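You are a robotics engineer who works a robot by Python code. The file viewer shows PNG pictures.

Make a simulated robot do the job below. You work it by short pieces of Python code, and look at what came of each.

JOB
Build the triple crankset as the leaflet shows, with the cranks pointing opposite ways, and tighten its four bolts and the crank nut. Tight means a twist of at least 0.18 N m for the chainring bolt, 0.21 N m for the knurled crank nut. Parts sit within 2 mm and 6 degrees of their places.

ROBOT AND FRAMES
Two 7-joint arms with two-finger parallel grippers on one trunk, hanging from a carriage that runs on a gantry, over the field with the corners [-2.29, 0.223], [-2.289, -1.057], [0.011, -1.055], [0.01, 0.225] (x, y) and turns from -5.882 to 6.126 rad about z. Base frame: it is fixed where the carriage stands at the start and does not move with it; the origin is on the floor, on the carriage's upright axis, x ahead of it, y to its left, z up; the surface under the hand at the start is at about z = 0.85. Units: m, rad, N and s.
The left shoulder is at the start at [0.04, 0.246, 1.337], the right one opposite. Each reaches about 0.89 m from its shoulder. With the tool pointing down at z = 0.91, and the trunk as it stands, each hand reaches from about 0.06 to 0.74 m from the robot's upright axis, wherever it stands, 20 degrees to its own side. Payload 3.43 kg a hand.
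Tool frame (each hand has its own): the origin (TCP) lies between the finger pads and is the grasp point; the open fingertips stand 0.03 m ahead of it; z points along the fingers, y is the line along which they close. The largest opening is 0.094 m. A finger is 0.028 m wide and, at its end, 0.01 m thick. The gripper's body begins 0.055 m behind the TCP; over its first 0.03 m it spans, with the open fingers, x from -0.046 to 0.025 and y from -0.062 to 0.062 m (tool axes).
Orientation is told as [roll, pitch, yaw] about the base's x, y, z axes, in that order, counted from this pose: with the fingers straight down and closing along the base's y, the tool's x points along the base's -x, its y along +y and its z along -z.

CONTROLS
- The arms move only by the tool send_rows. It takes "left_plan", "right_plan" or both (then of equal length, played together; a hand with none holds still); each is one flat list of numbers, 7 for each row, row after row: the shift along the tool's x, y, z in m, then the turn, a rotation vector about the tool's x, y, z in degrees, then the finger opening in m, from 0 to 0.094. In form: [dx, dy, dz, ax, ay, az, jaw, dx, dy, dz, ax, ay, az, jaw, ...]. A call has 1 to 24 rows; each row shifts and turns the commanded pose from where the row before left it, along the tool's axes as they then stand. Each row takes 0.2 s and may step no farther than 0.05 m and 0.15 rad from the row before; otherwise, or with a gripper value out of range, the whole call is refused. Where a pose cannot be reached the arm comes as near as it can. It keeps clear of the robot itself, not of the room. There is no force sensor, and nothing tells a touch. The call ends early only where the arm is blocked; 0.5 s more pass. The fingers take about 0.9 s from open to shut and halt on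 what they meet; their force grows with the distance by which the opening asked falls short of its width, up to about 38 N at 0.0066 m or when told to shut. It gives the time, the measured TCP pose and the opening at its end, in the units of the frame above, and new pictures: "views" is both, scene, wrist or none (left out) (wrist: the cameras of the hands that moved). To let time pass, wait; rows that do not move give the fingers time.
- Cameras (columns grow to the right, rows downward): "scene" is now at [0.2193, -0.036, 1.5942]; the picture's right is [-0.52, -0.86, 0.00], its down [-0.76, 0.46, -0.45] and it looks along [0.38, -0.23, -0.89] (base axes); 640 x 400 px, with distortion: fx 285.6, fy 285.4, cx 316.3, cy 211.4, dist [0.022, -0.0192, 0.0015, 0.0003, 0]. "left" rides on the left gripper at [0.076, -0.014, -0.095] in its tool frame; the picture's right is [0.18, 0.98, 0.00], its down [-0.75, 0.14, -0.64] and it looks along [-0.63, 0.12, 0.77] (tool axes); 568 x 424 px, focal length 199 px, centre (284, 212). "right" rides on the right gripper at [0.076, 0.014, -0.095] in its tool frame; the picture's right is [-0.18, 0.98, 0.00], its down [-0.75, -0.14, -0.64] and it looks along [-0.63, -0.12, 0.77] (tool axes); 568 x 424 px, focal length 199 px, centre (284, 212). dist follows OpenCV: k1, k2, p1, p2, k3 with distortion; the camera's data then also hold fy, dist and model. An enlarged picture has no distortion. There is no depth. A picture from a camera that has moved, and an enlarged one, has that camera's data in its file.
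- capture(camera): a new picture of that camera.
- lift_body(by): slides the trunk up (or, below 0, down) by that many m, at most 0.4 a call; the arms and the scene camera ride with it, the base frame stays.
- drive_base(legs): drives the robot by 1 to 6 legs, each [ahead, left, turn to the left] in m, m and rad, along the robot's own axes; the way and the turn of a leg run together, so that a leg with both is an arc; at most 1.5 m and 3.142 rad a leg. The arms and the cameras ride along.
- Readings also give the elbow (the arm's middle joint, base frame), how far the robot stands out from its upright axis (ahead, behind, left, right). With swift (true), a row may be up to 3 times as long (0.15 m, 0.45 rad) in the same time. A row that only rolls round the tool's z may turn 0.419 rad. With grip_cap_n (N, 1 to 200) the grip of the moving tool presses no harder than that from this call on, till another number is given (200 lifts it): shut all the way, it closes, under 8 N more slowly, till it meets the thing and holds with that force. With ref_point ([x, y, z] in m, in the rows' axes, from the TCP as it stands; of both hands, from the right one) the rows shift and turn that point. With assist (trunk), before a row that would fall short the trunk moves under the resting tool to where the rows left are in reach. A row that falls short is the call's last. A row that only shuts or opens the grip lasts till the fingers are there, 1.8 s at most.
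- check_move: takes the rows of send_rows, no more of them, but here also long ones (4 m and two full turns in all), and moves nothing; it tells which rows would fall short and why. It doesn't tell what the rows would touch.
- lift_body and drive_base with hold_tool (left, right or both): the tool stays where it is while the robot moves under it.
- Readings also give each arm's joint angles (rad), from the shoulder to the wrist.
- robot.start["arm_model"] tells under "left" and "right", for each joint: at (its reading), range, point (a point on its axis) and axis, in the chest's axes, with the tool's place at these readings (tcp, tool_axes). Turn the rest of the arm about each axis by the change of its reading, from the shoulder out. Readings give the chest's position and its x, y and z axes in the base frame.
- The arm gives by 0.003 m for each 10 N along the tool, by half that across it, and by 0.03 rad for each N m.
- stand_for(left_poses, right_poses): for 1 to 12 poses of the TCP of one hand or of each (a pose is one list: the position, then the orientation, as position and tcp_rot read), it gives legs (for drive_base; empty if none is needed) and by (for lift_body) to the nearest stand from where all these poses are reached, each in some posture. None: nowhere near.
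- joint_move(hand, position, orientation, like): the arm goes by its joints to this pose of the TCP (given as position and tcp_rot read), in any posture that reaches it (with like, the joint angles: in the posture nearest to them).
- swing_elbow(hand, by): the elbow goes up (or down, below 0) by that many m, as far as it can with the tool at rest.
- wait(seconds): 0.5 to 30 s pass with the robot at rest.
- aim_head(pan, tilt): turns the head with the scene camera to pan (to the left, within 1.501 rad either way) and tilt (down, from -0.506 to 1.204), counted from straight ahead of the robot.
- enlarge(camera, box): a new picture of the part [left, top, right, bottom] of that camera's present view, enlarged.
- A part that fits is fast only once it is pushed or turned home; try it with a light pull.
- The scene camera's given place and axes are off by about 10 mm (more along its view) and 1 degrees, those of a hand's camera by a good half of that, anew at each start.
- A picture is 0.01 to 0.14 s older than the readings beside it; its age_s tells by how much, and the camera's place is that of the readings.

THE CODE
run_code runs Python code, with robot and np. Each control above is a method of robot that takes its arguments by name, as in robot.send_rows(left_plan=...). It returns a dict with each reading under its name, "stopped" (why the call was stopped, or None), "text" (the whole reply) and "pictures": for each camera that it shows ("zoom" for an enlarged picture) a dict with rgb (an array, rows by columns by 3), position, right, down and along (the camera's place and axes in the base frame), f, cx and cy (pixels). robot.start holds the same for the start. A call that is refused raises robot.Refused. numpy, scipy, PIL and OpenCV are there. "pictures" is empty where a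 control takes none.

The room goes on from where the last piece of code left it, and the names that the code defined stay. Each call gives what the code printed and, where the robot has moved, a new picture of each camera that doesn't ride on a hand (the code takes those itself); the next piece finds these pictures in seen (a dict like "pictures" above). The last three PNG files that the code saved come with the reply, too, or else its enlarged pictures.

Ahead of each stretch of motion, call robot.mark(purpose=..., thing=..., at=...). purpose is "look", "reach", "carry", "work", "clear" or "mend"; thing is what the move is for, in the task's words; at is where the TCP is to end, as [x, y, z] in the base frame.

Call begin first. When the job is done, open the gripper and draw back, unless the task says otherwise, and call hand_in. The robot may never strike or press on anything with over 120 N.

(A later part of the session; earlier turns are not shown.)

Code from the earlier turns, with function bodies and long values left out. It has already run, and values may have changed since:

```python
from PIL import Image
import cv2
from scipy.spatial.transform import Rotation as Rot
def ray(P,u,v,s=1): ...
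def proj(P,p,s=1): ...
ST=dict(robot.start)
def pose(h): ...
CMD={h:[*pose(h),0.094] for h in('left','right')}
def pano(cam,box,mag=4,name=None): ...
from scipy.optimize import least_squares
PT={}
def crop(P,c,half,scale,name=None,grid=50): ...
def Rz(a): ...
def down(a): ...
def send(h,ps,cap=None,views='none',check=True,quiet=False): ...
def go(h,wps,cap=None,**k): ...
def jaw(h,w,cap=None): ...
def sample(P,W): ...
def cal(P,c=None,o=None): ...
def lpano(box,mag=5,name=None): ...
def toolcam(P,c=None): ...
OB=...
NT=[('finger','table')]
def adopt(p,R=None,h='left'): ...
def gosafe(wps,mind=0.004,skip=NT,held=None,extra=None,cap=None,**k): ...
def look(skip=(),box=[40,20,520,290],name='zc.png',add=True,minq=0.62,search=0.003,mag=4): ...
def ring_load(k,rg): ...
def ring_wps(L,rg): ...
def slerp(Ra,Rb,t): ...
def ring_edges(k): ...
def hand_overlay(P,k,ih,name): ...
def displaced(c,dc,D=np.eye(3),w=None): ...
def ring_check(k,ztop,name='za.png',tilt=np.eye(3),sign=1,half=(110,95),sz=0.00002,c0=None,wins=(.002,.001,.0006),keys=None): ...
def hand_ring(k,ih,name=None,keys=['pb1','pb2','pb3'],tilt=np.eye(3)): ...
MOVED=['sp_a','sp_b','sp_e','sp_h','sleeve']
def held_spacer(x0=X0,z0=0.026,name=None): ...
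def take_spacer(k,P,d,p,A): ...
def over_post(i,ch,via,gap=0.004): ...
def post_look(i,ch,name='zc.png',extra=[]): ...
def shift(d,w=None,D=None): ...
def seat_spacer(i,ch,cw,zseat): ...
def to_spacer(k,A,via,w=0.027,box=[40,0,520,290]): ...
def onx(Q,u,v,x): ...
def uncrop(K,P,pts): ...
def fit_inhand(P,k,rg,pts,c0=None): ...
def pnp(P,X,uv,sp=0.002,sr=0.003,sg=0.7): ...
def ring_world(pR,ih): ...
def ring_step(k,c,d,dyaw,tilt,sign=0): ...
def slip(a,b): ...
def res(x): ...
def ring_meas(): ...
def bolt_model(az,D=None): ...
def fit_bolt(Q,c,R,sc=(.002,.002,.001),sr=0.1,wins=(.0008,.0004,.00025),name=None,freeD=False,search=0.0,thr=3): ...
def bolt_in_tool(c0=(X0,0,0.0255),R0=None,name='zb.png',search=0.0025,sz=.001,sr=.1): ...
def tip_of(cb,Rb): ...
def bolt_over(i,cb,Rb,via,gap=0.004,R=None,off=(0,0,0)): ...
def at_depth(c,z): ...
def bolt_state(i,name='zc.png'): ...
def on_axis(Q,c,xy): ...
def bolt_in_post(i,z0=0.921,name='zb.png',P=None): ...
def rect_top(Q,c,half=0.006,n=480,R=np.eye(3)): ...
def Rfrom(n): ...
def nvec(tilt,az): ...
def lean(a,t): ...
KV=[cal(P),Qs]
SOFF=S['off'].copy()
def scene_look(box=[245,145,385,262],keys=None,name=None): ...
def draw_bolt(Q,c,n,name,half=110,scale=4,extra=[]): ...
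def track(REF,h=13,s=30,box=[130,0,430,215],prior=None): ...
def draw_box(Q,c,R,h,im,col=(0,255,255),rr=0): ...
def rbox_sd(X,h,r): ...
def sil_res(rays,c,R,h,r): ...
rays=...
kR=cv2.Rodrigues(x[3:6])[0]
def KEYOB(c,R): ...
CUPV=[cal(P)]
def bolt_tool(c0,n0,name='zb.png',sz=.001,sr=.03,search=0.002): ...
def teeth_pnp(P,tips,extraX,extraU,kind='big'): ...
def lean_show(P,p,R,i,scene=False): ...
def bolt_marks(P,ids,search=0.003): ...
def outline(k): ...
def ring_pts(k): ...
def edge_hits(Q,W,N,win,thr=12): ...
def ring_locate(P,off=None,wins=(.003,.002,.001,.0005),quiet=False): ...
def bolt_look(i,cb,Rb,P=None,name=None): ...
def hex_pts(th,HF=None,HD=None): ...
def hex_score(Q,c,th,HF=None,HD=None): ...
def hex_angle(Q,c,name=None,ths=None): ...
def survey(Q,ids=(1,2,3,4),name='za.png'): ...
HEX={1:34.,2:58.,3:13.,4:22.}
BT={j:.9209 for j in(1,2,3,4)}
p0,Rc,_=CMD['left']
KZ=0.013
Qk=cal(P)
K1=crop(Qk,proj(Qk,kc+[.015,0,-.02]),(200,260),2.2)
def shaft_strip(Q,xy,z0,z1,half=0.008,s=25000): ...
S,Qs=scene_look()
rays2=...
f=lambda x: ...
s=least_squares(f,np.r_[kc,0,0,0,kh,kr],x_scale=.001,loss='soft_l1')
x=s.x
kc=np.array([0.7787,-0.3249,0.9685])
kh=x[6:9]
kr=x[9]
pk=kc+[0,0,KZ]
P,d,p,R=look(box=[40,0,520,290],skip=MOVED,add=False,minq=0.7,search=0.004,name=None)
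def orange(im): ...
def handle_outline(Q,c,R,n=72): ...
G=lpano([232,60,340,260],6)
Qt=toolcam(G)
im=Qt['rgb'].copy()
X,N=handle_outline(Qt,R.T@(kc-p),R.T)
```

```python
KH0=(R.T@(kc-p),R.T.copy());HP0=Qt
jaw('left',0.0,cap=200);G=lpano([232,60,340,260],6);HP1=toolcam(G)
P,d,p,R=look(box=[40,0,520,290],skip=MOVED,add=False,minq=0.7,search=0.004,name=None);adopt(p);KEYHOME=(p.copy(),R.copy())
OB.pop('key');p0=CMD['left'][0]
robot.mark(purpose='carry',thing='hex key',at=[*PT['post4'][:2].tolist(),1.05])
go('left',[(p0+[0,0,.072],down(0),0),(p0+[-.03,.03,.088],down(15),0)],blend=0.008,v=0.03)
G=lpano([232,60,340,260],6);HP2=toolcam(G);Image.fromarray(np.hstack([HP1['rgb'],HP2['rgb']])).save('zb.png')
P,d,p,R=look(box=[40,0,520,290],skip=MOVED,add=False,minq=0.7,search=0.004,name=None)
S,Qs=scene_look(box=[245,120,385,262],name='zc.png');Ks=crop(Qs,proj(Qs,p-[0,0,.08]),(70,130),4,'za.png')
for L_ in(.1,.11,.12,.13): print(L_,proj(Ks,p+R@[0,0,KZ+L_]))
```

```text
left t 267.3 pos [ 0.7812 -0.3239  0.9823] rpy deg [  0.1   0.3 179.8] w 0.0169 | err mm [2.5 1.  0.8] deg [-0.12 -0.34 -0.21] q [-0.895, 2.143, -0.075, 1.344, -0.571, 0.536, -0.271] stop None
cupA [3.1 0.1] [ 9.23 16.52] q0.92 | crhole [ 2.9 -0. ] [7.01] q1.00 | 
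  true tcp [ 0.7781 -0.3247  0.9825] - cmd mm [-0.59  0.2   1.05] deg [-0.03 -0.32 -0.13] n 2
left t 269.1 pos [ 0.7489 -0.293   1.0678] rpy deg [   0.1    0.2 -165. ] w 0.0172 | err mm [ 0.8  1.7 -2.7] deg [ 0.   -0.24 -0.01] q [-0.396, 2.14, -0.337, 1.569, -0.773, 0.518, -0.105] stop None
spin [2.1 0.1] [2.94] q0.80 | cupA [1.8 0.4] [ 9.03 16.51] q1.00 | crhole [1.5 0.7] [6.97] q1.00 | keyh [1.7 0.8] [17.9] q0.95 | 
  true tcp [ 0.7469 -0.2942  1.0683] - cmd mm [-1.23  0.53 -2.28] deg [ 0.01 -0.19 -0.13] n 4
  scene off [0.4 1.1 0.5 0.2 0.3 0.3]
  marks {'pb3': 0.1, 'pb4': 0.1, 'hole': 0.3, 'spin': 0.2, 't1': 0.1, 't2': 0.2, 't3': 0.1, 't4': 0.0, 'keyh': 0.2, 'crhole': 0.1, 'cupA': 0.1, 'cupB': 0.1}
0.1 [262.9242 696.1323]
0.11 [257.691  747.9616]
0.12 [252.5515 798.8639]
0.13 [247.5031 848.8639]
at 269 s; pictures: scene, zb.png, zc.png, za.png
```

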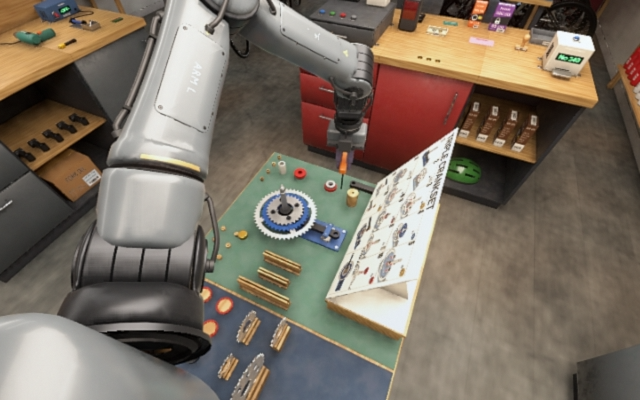

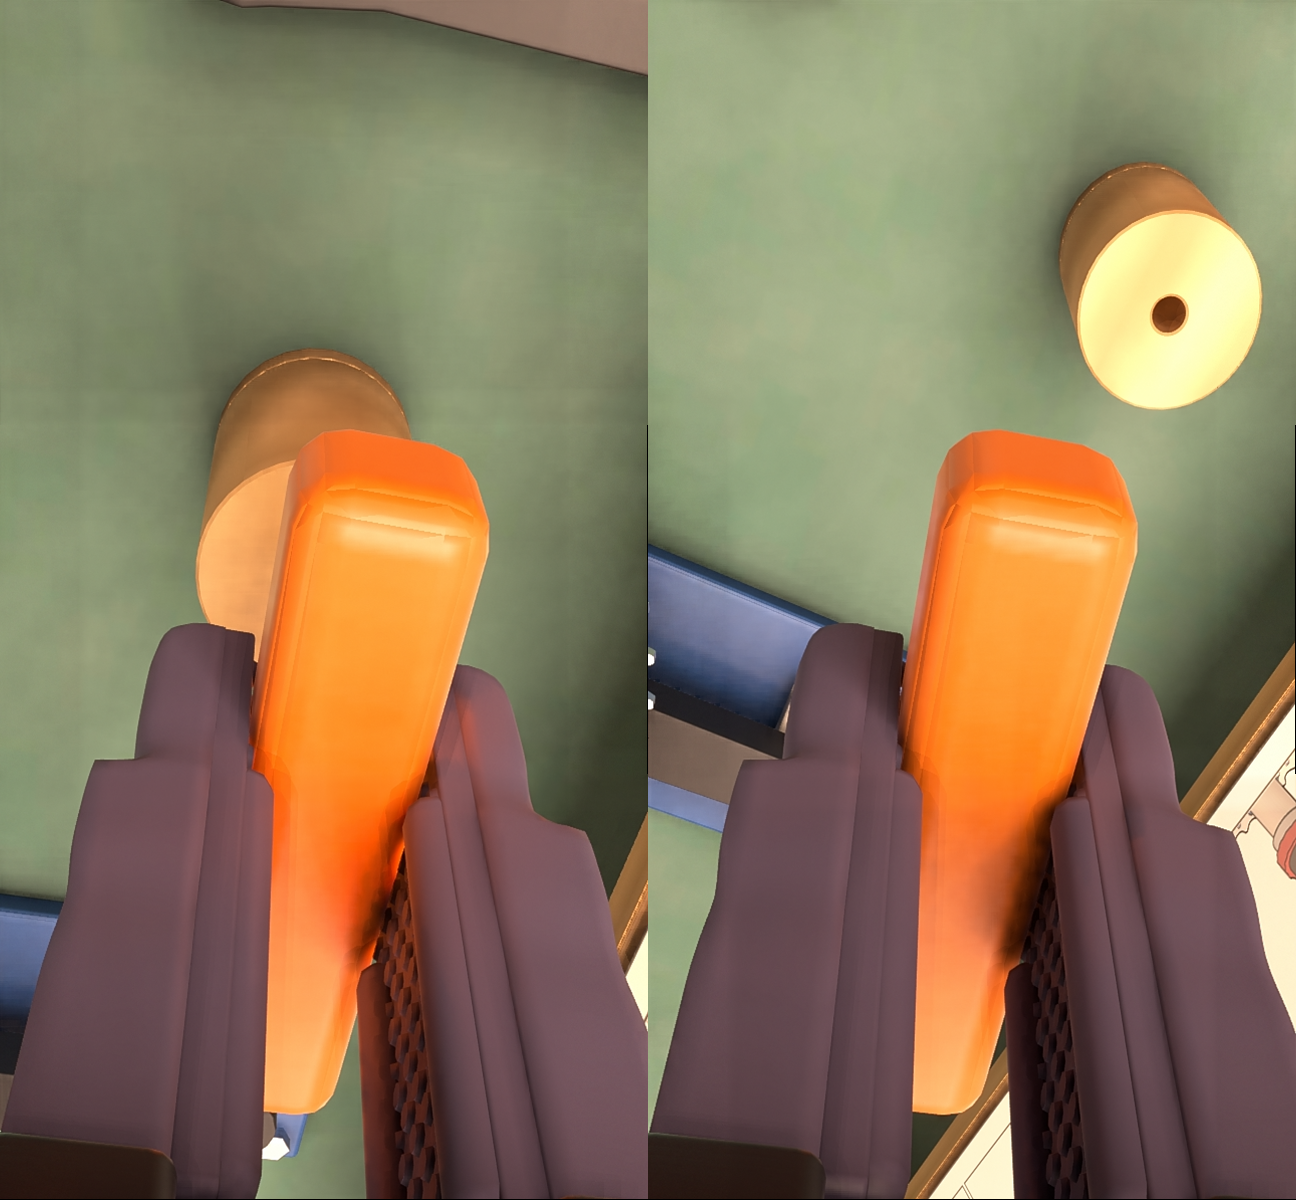

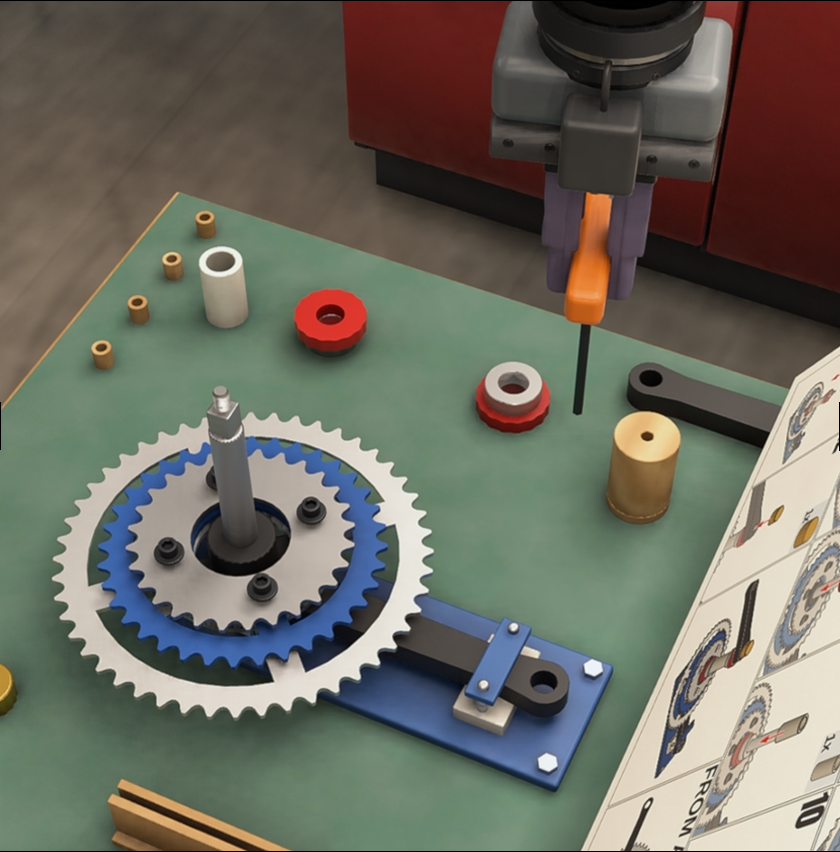

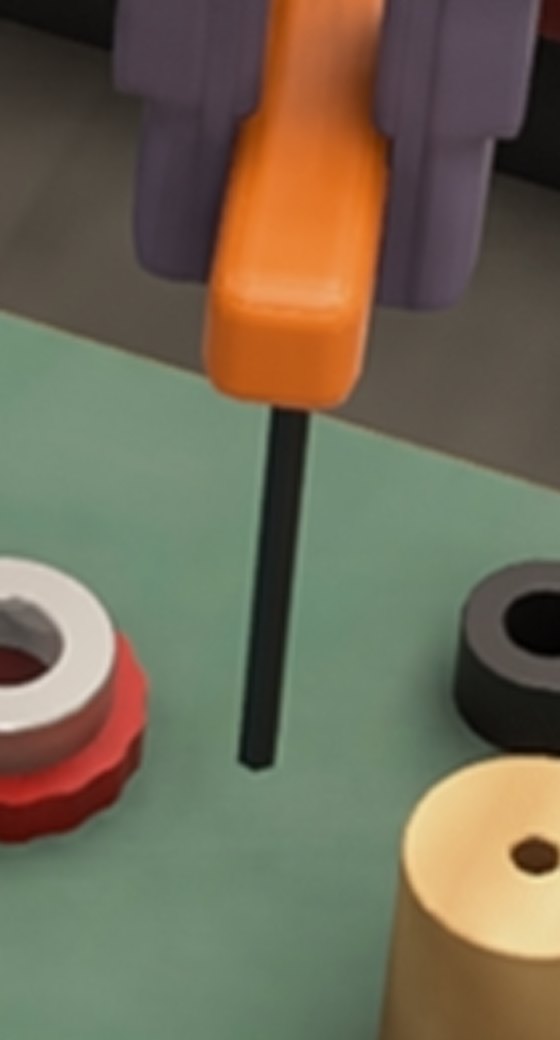

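```python
TIP=np.array([0,0,0.1248]);KHZ=0.0139
def shaft_meas(Qs,p,R,name=None,lo=0.012,hi=0.045):
    """lateral offset of the shaft from the model, and of its end, as the scene camera sees them"""
    tw=p+R@TIP;up=-R[:,2];v=Qs['position']-tw;v/=np.linalg.norm(v);t=np.cross(up,v);t/=np.linalg.norm(t)
    u=np.arange(-.007,.00701,.0001);z=np.arange(-.008,.06,.0002);g=sample(Qs,tw+u[None,:,None]*t+z[:,None,None]*up).mean(-1)
    dg=g[:,2:]-g[:,:-2];rows=np.where((z>lo)&(z<hi))[0];cs=[]
    for i in rows:
        l=dg[i,:69].argmin();r_=69+dg[i,69:].argmax()
        if -dg[i,l]>6 and dg[i,r_]>6 and 42<r_-l<66: cs.append((z[i],(u[l+1]+u[r_+1])/2))
    cs=np.array(cs);lat=np.median(cs[:,1]) if len(cs)>8 else np.nan
    j=int(round(70+(0 if np.isnan(lat) else lat)/.0001));col=g[:,j-8:j+9].mean(1);dz=col[:-2]-col[2:];k=dz[:70].argmax();end=z[k+1]
    if name:
        im=np.clip(255*(np.clip(sample(Qs,tw+np.arange(-.012,.012,.00005)[None,:,None]*t+np.arange(.025,-.02,-.00005)[:,None,None]*up),0,255)/255)**.6,0,255).astype(np.uint8);im[::8,240]=(0,255,255);im[500,::8]=(0,255,255);Image.fromarray(im).save(name)
    el=np.arcsin(v@up);print('  shaft lateral %.2f mm (n %d) along'%(lat*1000,len(cs)),t[:2].round(2),'end %.2f mm'%(end*1000),'edge %.0f'%dz[k],'el %.0f'%np.degrees(el));return lat,t,end,v,el
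KS=[(shaft_meas(Qs,p,R,'za.png'),p.copy(),R.copy())]
def key_load():
    return np.array([TIP]+[[x_,y_,KHZ+.0102] for x_ in np.linspace(-.04,.04,21) for y_ in(-.009,0,.009)]+[[0,0,z_] for z_ in np.linspace(.03,.12,10)])
def key_pose(i,a,ztip,dxy=(0,0)):
    R=down(a);return (np.r_[PT['post%d'%i][:2]+dxy,ztip]-R@TIP,R,0)
adopt(p);i=4;a=HEX[4]+60
gosafe([([0.70,-0.235,1.07],down(50),0),key_pose(i,a-3,0.938),key_pose(i,a,0.926)],held=.018,extra=key_load(),blend=0.012,vend=0.004,skip=NT+[('load','b4')])
def key_look(i,name=None,scene=True,box=[150,0,420,230]):
    P=lpano(box,5,name);p,R=ring_locate(P,off=KOFF.get(i));tw=p+R@TIP;e=tw-np.r_[PT['post%d'%i][:2],BT[i]]
    print('  tip - socket mm',(e*1000).round(2),'handle az %.1f'%np.degrees(np.arctan2(R[1,0],R[0,0])));return P,p,R,e
KOFF={}
P,p,R,e=key_look(4,'zc.png');S,Qs=scene_look();KS.append((shaft_meas(Qs,p,R,'zb.png'),p.copy(),R.copy()))
```

```text
shaft lateral -0.15 mm (n 165) along [ 0.3  -0.95] end -2.20 mm edge 22 el 48
  clearance mm: finger/thread 9.2@23, finger/spindle 11.8@23, load/smallseat 16.5@23, load/post4 17.0@23
left t 271.8 pos [ 0.6548 -0.1869  1.0512] rpy deg [  0.   -0.3 -98.3] w 0.0172 | err mm [4.3 0.  0.4] deg [-0.34  0.05 -0.26] q [0.325, 2.129, -1.005, 1.922, -0.819, 0.304, 0.923] stop None
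  true tcp [ 0.6531 -0.1875  1.0512] - cmd mm [ 2.62 -0.58  0.4 ] deg [-0.19  0.06 -0.24] edges 394/394
  tip - socket mm [ 2.5  -0.99  5.5 ] handle az 81.8
  scene off [0.6 1.  0.2 0.2 0.2 0.7]
  marks {'pb3': 0.3, 'hole': 0.2, 't3': 0.0, 't4': 0.2, 'keyh': 0.2, 'crhole': 0.2}
  shaft lateral -0.30 mm (n 160) along [ 0.52 -0.85] end -2.20 mm edge 8 el 51
at 272 s; pictures: scene, za.png, zc.png, zb.png
```

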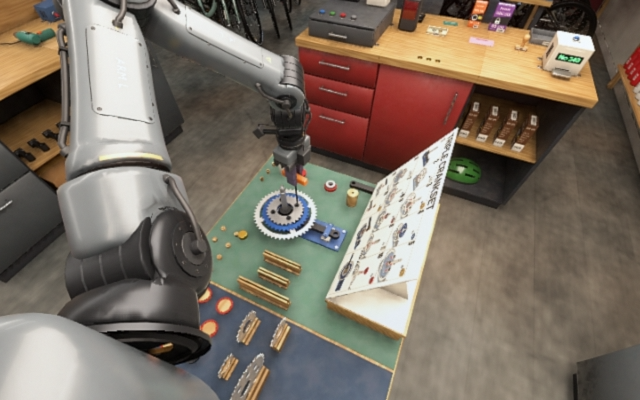

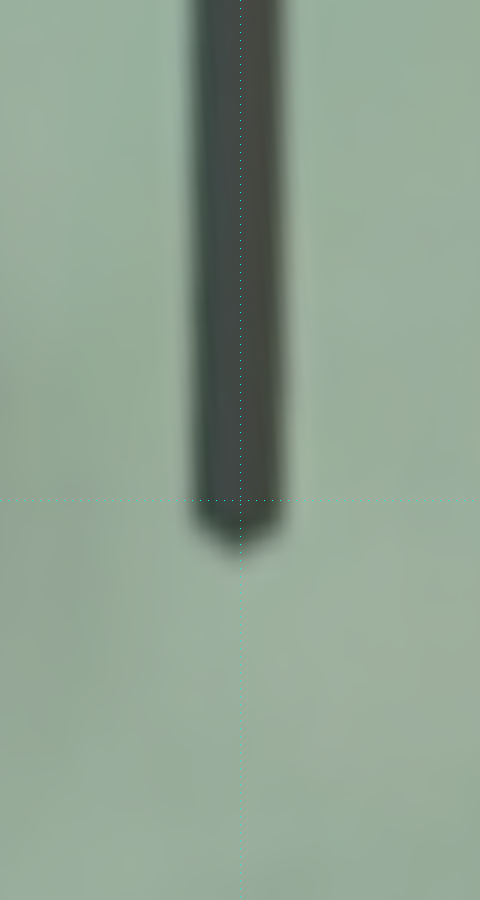

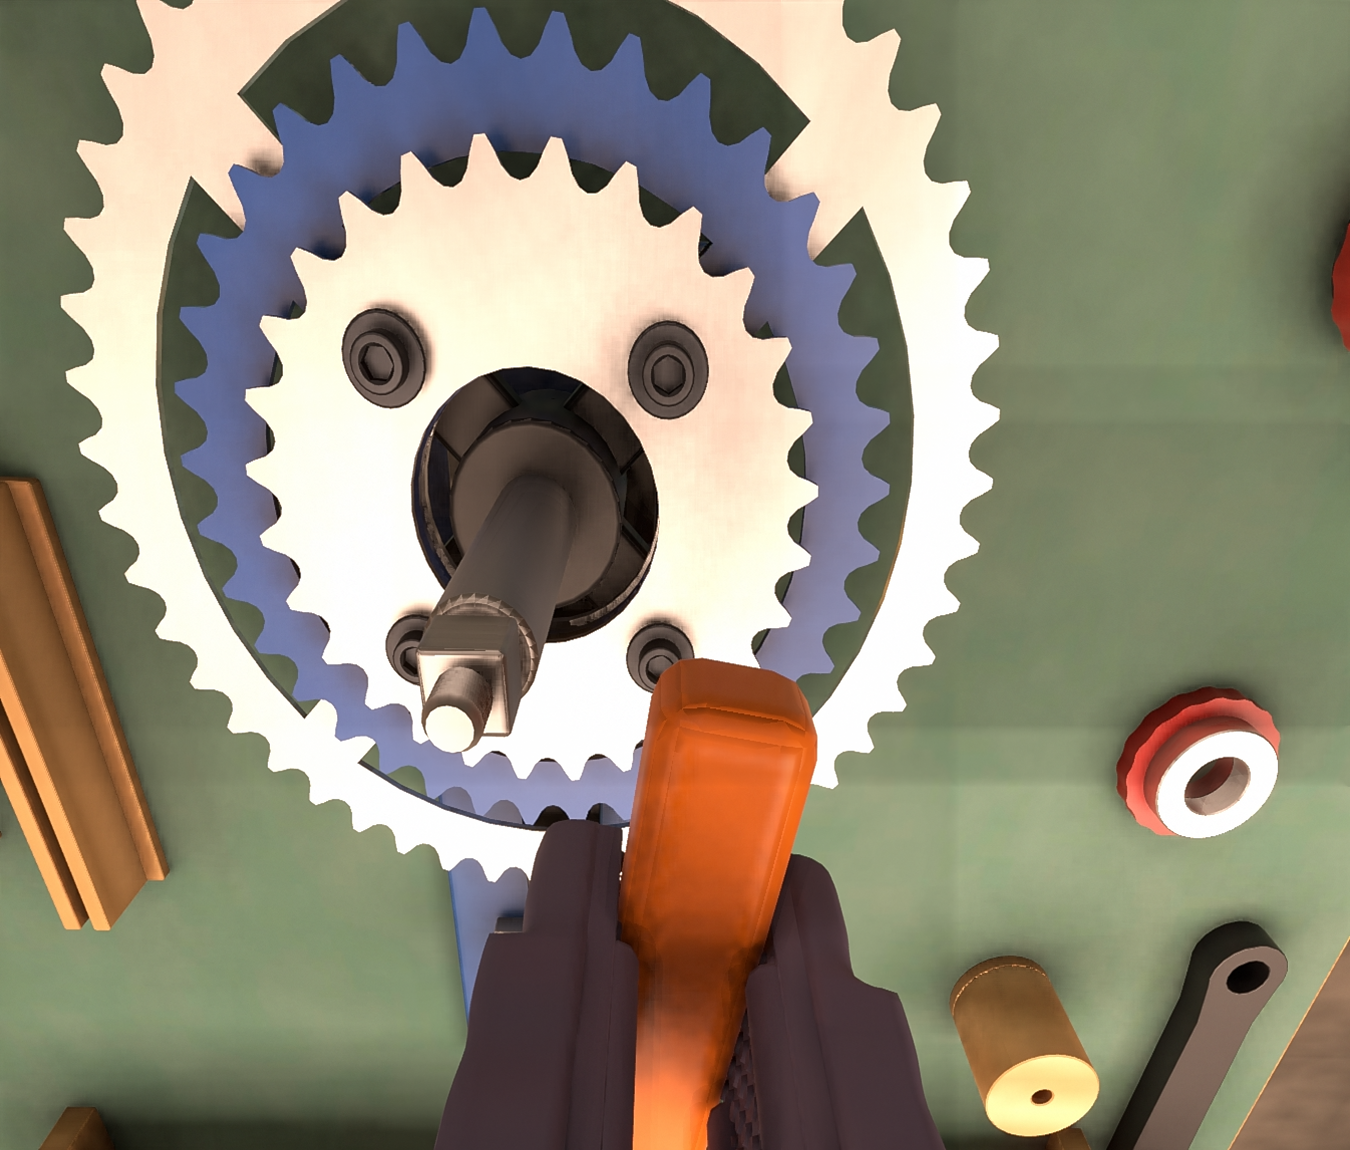

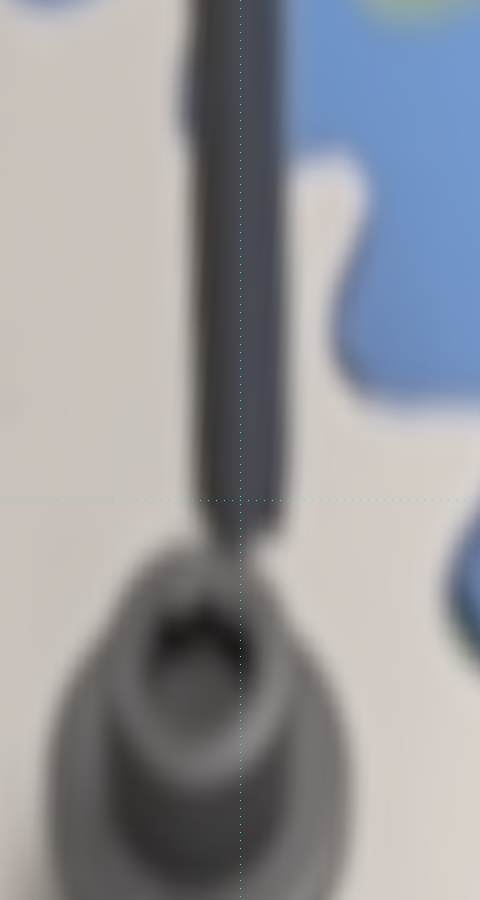

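```python
TIP=np.array([0,0,0.1243]);KOFF[4]=P['off'].copy()
def key_scene(i,p,R,name='zb.png'):
    S=pano('scene',[245,160,352,245],6);Qs=ring_locate(S,off=SOFF,wins=(.002,.001,.0007));shaft_meas(Qs,p,R,name,lo=.006,hi=.03);return Qs
send('left',[shift([-.0022,.0009,-z]) for z in(.0015,.0035,.0048)])
P,p,R,e=key_look(4);Qs=key_scene(4,p,R)
```

```text
left t 272.7 pos [ 0.6509 -0.187   1.0455] rpy deg [  0.   -0.3 -98.3] w 0.0172 | err mm [ 2.6 -1.  -0.5] deg [-0.34  0.05 -0.26] q [0.325, 2.122, -1.019, 1.927, -0.806, 0.29, 0.923] stop None
  true tcp [ 0.6506 -0.1867  1.0454] - cmd mm [ 2.3  -0.69 -0.6 ] deg [-0.16  0.05 -0.31] edges 391/391
  tip - socket mm [-0.02 -0.12  0.2 ] handle az 81.7
  scene off [ 1.5  1.9 -2.1  0.5 -0.3  0.5] edges 426
  shaft lateral -0.35 mm (n 120) along [ 0.52 -0.85] end -4.20 mm edge 8 el 51
at 273 s; pictures: scene, zb.png
```

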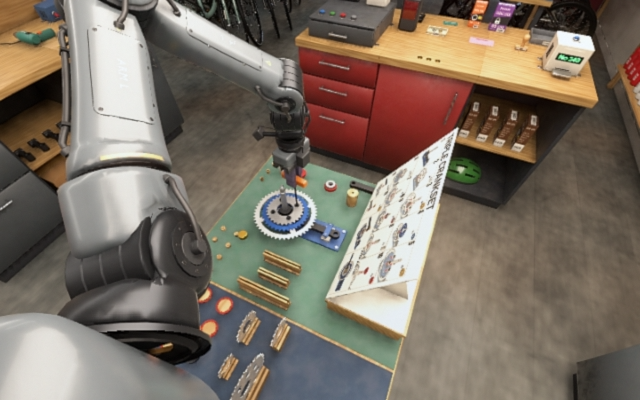

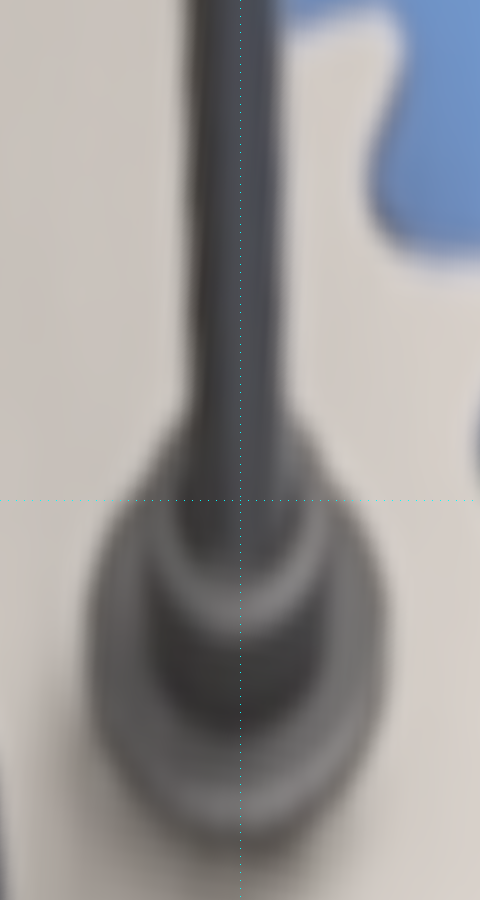

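```python
robot.mark(purpose='work',thing='chainring bolt',at=(CMD['left'][0]-[0,0,.0035]).tolist())
send('left',[shift([0,0,-z]) for z in(.0012,.0025,.0036)])
P,p,R,e=key_look(4);Qs=key_scene(4,p,R)
def handle_fit(P=None,name=None,prior=None):
    G=P or lpano([232,110,340,260],6);Q=toolcam(G);c0=np.array([0.0005,0,KHZ]);x=np.zeros(6) if prior is None else prior.copy();Q['flt']=np.dstack([cv2.GaussianBlur(orange(Q['rgb'])*255,(0,0),.8)]*3)
    for win in(.002,.001,.0005):
        Rr=cv2.Rodrigues(x[3:])[0];X,N=handle_outline(Q,c0+x[:3],Rr);Xl=(X-c0-x[:3])@Rr;keep=(Xl[:,0]>.008)|(Xl[:,0]<-.03);X,N,Xl=X[keep],N[keep],Xl[keep]
        t=np.linspace(-win,win,41);S=X[:,None]+t[None,:,None]*N[:,None];v=(sample(Q,S-.00012*N[:,None])-sample(Q,S+.00012*N[:,None]))[...,0];kk=v.argmax(1);ok=(v.max(1)>8)&(kk>0)&(kk<40)
        uv=proj(Q,X+t[kk][:,None]*N)[ok];nn=(proj(Q,X+1e-4*N)-proj(Q,X))[ok];nn/=np.linalg.norm(nn,axis=1)[:,None]
        s=least_squares(lambda y:np.r_[((proj(Q,c0+y[:3]+Xl[ok]@cv2.Rodrigues(y[3:])[0].T)-uv)*nn).sum(1)/max(.7,win*1500),y/[.001,.0005,.001,.01,.02,.2]],x,loss='cauchy',x_scale=.001);x=s.x
    print('  handle in hand mm',(x[:3]*1000).round(2),'deg',np.degrees(x[3:]).round(2),'n',ok.sum())
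    if name:
        im=Q['rgb'].copy()
        for a in (proj(Q,handle_outline(Q,c0+x[:3],cv2.Rodrigues(x[3:])[0])[0])*16).round().astype(int): cv2.circle(im,tuple(a),20,(0,255,255),-1,cv2.LINE_AA,4)
        Image.fromarray(im).save(name)
    return x
H0=handle_fit(name='za.png');crop(cal(P),proj(cal(P),np.r_[PT['post4'][:2],BT[4]]),60,6,'zc.png')
```

```text
left t 273.5 pos [ 0.6514 -0.1867  1.0425] rpy deg [  0.1  -0.3 -98.3] w 0.0172 | err mm [ 3.1 -0.7  0.1] deg [-0.36 -0.06 -0.26] q [0.323, 2.117, -1.021, 1.925, -0.803, 0.284, 0.923] stop None
  true tcp [ 0.6507 -0.1866  1.0428] - cmd mm [ 2.43 -0.52  0.43] deg [-0.16 -0.01 -0.31] edges 388/388
  tip - socket mm [ 0.25  0.04 -2.37] handle az 81.7
  scene off [ 1.5  2.  -2.   0.4 -0.3  0.5] edges 428
  shaft lateral -0.30 mm (n 120) along [ 0.52 -0.85] end -2.00 mm edge 11 el 51
  handle in hand mm [ 0.46 -0.42 -0.63] deg [-0.2  -0.2   0.41] n 33
at 274 s; pictures: scene, zb.png, za.png, zc.png
```

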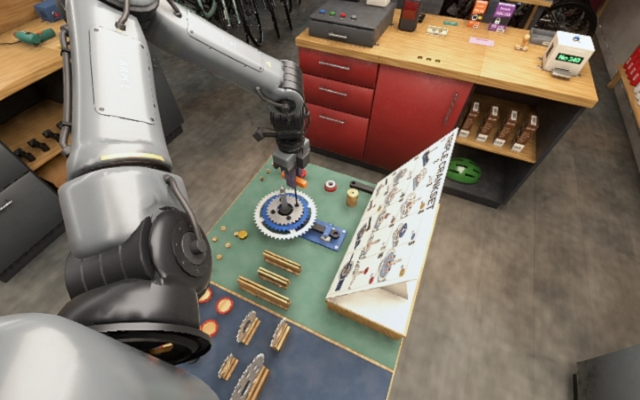

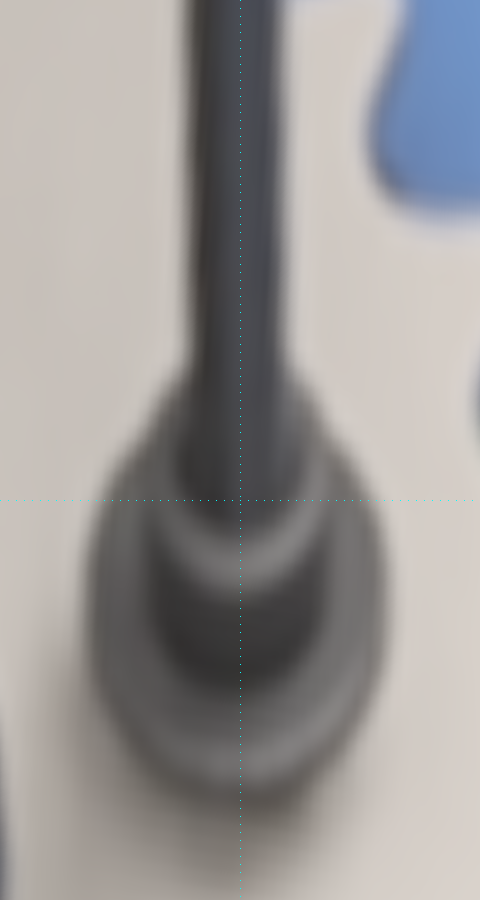

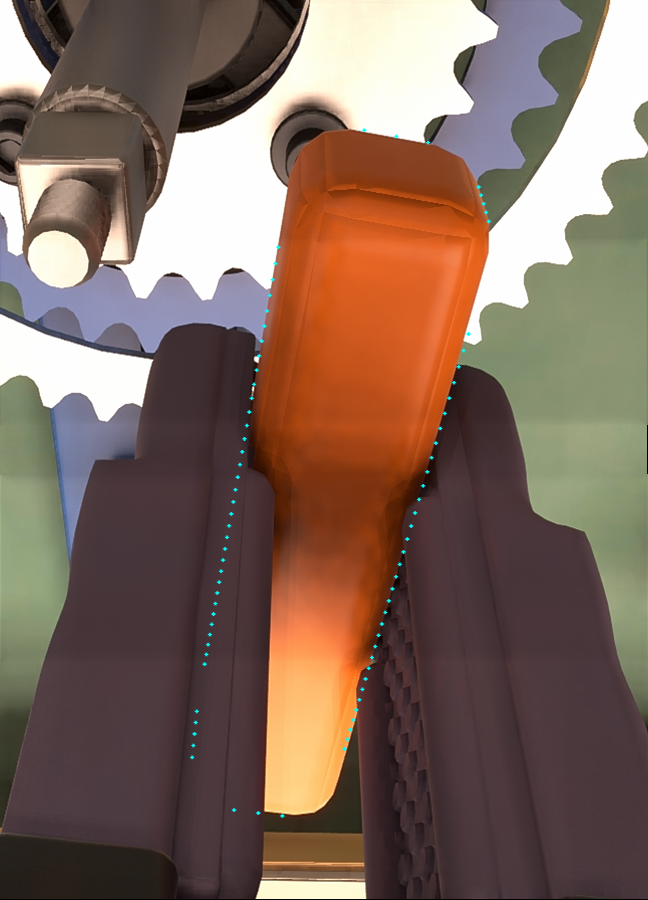

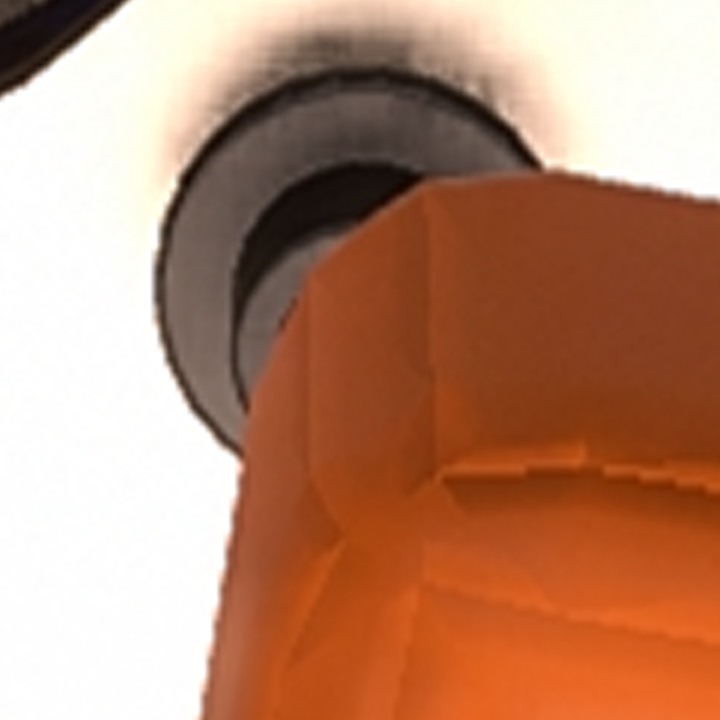

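```python
def azc(): R=CMD['left'][1];return np.degrees(np.arctan2(R[1,0],R[0,0]))
def rolls(da,vmax=21,start=None,ease=(9,16),end=(5,12)):
    """pure rolls, eased"""
    p,R,w=start or CMD['left'];n=1
    while True:
        st=np.array([min(vmax,ease[k] if k<len(ease) else 99,end[n-1-k] if n-1-k<len(end) else 99) for k in range(n)],float)
        if st.sum()>=abs(da)-1e-9: break
        n+=1
    return [(p,Rz(t)@R,w) for t in np.cumsum(st)*da/st.sum()]
def bolt_strip(Qs,i):
    c=np.r_[PT['post%d'%i][:2],0.9209];v=Qs['position']-c;v[2]=0;v/=np.linalg.norm(v);t=np.array([-v[1],v[0],0])
    return sample(Qs,c+np.arange(-.01,.01,.0001)[None,:,None]*t+np.arange(.002,-.028,-.0001)[:,None,None]*np.array([0,0,1.])).mean(-1).astype(np.float32)
def bolt_drop(Qs,i):
    g=bolt_strip(Qs,i);t=STRIP[i][55:165,45:155];m=cv2.matchTemplate(g[45:215,40:160],t,cv2.TM_CCOEFF_NORMED);j,k=np.unravel_index(m.argmax(),m.shape)
    f=lambda y0,y1,y2:.5*(y0-y2)/(y0-2*y1+y2);d=(j-10+(f(*m[j-1:j+2,k]) if 0<j<len(m)-1 else 0))*.1
    return round(float(d),2),round(float(m.max()),2),int(k-5)
STRIP={j:bolt_strip(Qs,j) for j in(2,3,4)};RS0=Qs
def twist():
    p,R=pose('left');return np.degrees(Rot.from_matrix(R@CMD['left'][1].T).as_rotvec()[2])
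q0=shift([0,0,-.0012]);send('left',[q0]+rolls(-30,vmax=12,start=q0,ease=(6,)))
P,p,R,e=key_look(4);Qs=key_scene(4,p,R);H=handle_fit(prior=H0);print(bolt_drop(Qs,4),twist())
Image.fromarray(np.hstack([STRIP[4],bolt_strip(Qs,4)]).clip(0,255).astype(np.uint8)).resize((1000,750)).save('za.png')
```

```text
left t 275.1 pos [ 0.6512 -0.1845  1.0414] rpy deg [   0.4    0.  -128.1] w 0.0172 | err mm [2.9 1.5 0.2] deg [-0.25 -0.32 -0.11] q [0.248, 2.145, -1.007, 1.937, -0.728, 0.295, 0.431] stop None
  true tcp [ 0.6502 -0.1866  1.0414] - cmd mm [ 1.92 -0.58  0.19] deg [-0.13 -0.32 -0.1 ] edges 402/404
  tip - socket mm [ 0.41  0.04 -3.81] handle az 51.9
  scene off [ 1.4  1.8 -2.2  0.5 -0.3  0.5] edges 421
  shaft lateral -0.35 mm (n 116) along [ 0.52 -0.85] end -1.00 mm edge 11 el 52
  handle in hand mm [ 0.3  -0.33 -0.57] deg [ 0.11 -0.08  0.29] n 33
(0.11, 0.99, 0) -0.11336252835275455
at 275 s; pictures: scene, zb.png, za.png
```

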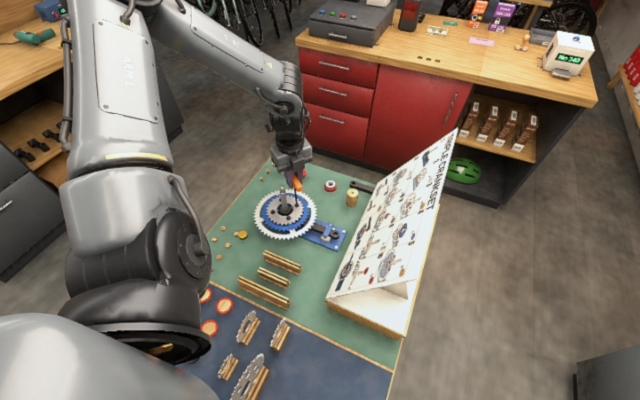

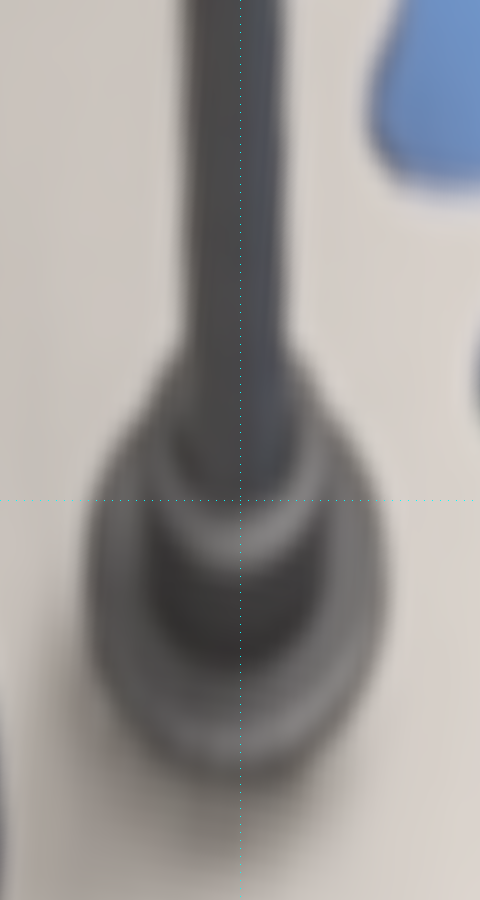

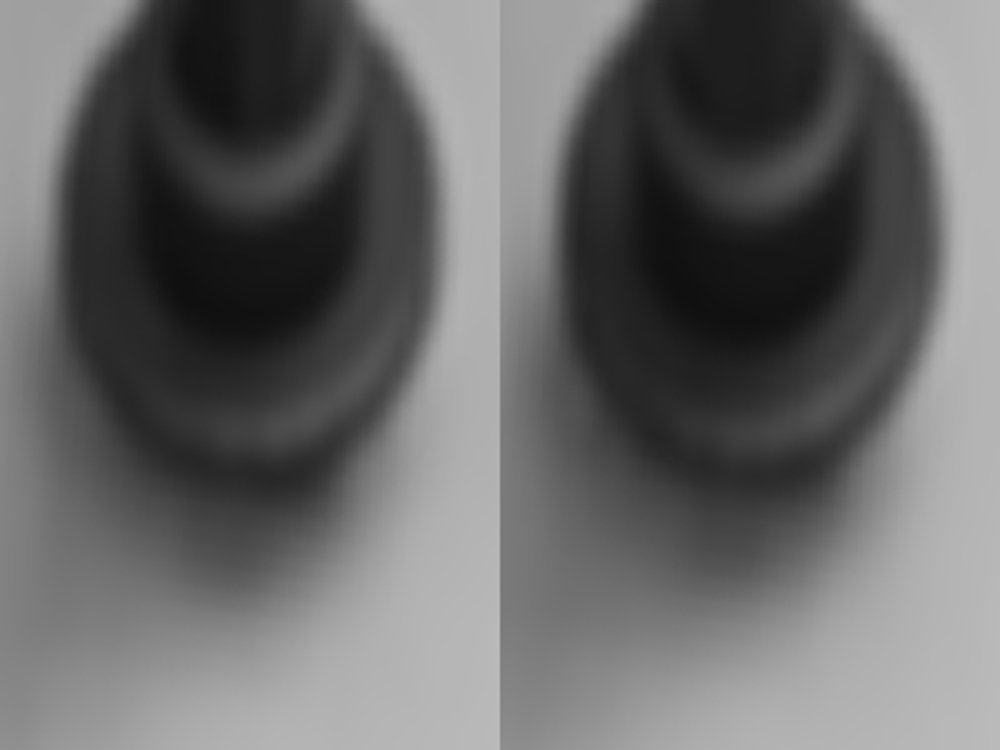

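```python
send('left',rolls(-15-azc()))
P,p,R,e=key_look(4,'zc.png');Qs=key_scene(4,p,R,None);H=handle_fit(prior=H0);print(bolt_drop(Qs,4),twist())
TURN={4:97.,1:0.,2:0.,3:0.};LOGK=[(4,97.,bolt_drop(Qs,4)[0],e[2])]
```

```text
left t 276.6 pos [ 0.6529 -0.1856  1.0409] rpy deg [  0.1   0.3 165. ] w 0.0172 | err mm [ 4.6  0.4 -0.3] deg [-0.18 -0.25  0.01] q [0.04, 2.229, -0.965, 1.95, -0.534, 0.34, -0.656] stop None
  true tcp [ 0.6498 -0.1865  1.0413] - cmd mm [ 1.56 -0.46  0.05] deg [-0.23 -0.34 -0.01] edges 332/361
  tip - socket mm [ 0.09 -0.06 -3.95] handle az -15.0
  scene off [ 1.6  1.8 -2.   0.4 -0.2  0.5] edges 419
  shaft lateral -0.05 mm (n 114) along [ 0.53 -0.85] end -0.40 mm edge 11 el 52
  handle in hand mm [ 0.95 -0.17 -0.83] deg [ 0.09 -0.11 -0.62] n 33
(0.29, 1.0, 0) 0.011558490154118943
at 277 s; pictures: scene, zc.png
```

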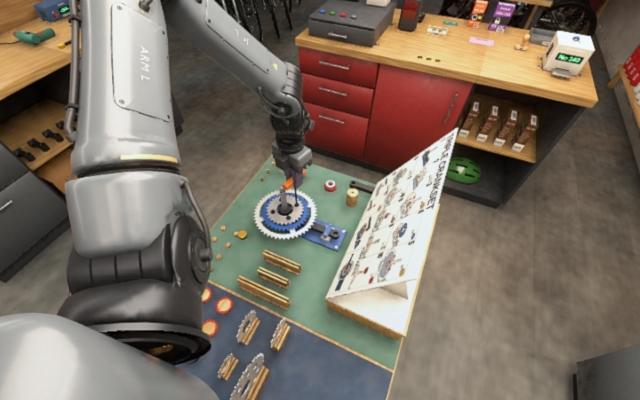

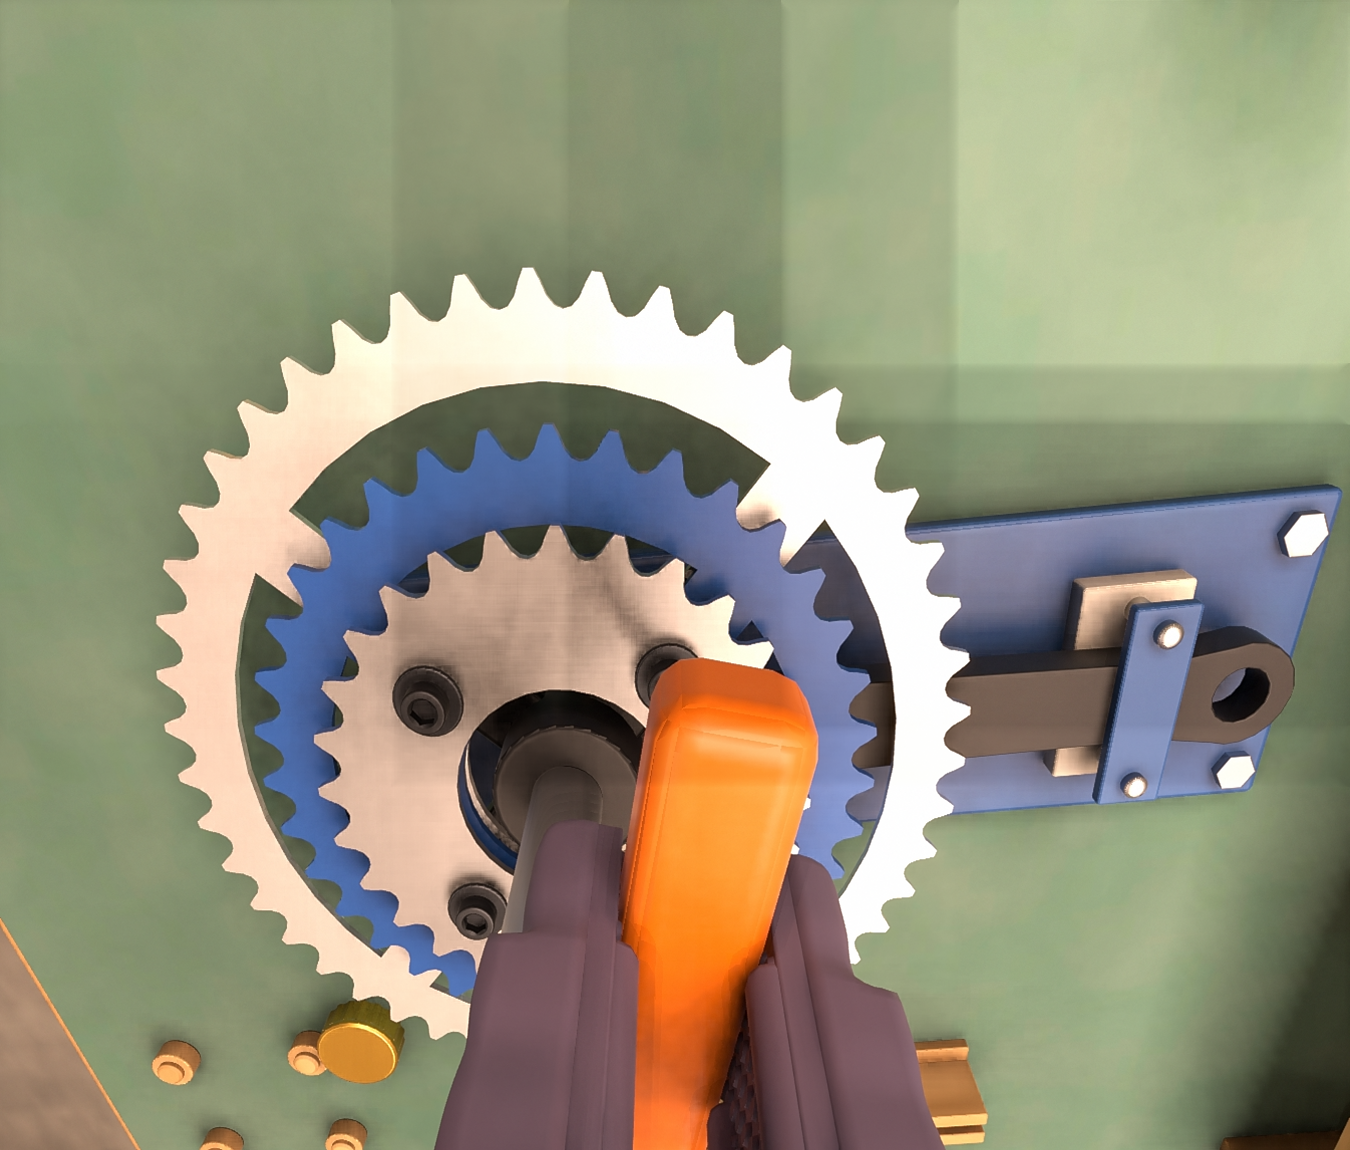

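```python
DROP={1:0.,2:0.,3:0.,4:0.29e-3}
def key_look(i,name=None,box=[150,0,420,230]):
    P=lpano(box,5,name);p,R=ring_locate(P,off=KOFF.get(i),quiet=True);KOFF[i]=P['off'].copy();tw=p+R@TIP;e=tw-np.r_[PT['post%d'%i][:2],BT[i]-DROP[i]]
    print('  tip - socket mm',(e*1000).round(2),'az %.1f'%np.degrees(np.arctan2(R[1,0],R[0,0])),'cmd-tip',((CMD['left'][0]+CMD['left'][1]@TIP-tw)*1000).round(1),'t',ST['time']);return P,p,R,e
def rewind(da,lift=0.0058,dxy=(0,0)):
    up=[shift([0,0,.002]),shift([0,0,.0045]),shift([*dxy,lift])]
    send('left',up+rolls(da,start=up[-1]),quiet=True)
rewind(121.5)
P,p,R,e=key_look(4);Qs=key_scene(4,p,R)
G=lpano([255,110,315,160],6);G['off']=P['off'];Gb=cal(G);c=np.r_[PT['post4'][:2],BT[4]-DROP[4]];th,im=hex_angle(Gb,c);Image.fromarray(im).resize((800,800)).save('za.png');print(th)
```

```text
tip - socket mm [0.23 0.65 3.28] az 106.4 cmd-tip [-2.4  0.2 -1.2] t 279.1
  scene off [ 1.4  2.  -2.   0.3 -0.4  0.5] edges 432
  shaft lateral -0.15 mm (n 120) along [ 0.52 -0.85] end -7.80 mm edge 9 el 51
3.0
at 279 s; pictures: scene, zb.png, za.png
```

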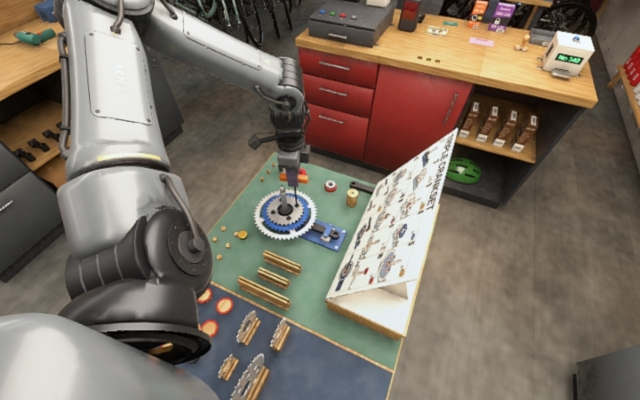

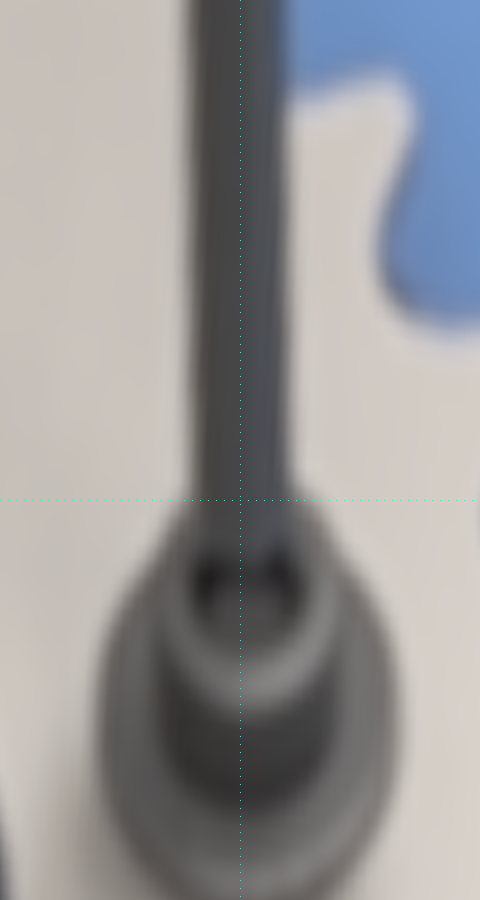

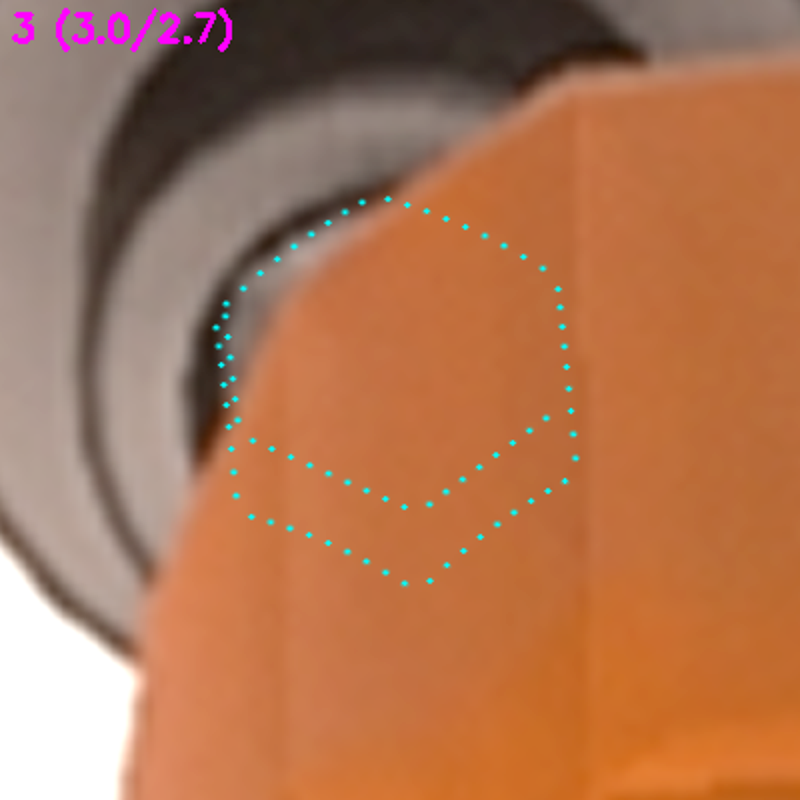

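```python
def enter(i,e,tol=0.00042,verbose=True):
    """from just above the socket to its floor; returns the last look"""
    for it in range(5):
        if np.linalg.norm(e[:2])<tol: break
        dz=min(0,0.0006-e[2]);g=0.9 if it==0 else 0.7
        send('left',[shift([*(-g*e[:2]),dz*.5]),shift([*(-g*e[:2]),dz])] if dz<-.001 else [shift([*(-g*e[:2]),dz])],quiet=True,check=False);P,p,R,e=key_look(i)
    assert np.linalg.norm(e[:2])<0.0006,'not centred'
    dz=-0.0040-e[2];zs=[dz*t for t in((.35,.62,.85,1) if dz<-.0055 else (.35,.72,1))]
    send('left',[shift([*(-.4*e[:2]),z]) for z in zs],quiet=True,check=False);P,p,R,e=key_look(i)
    assert e[2]<-0.0021,'not in'
    return P,p,R,e
P,p,R,e=enter(4,e)
```

```text
tip - socket mm [-0.62  0.3   0.63] az 106.3 cmd-tip [-1.8  0.  -1.2] t 279.9
  tip - socket mm [-0.78  0.19  0.31] az 106.3 cmd-tip [-1.2 -0.1 -0.9] t 280.2
  tip - socket mm [-0.57 -0.75  0.08] az 106.2 cmd-tip [-0.9  0.7 -0.7] t 280.6
  tip - socket mm [ 0.74 -0.35  0.08] az 106.2 cmd-tip [-1.8  0.8 -0.7] t 281.2
  tip - socket mm [ 0.76 -0.27  0.03] az 106.2 cmd-tip [-2.3  1.  -0.6] t 281.5
Traceback (most recent call last):
  File "code148", line 12, in <module>
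    P,p,R,e=enter(4,e)
            ~~~~~^^^^^
  File "code148", line 7, in enter
    assert np.linalg.norm(e[:2])<0.0006,'not centred'
           ^^^^^^^^^^^^^^^^^^^^^^^^^^^^
AssertionError: not centred
at 282 s; pictures: scene, 1997_zoom.png, 1998_zoom.png, 1999_zoom.png
```

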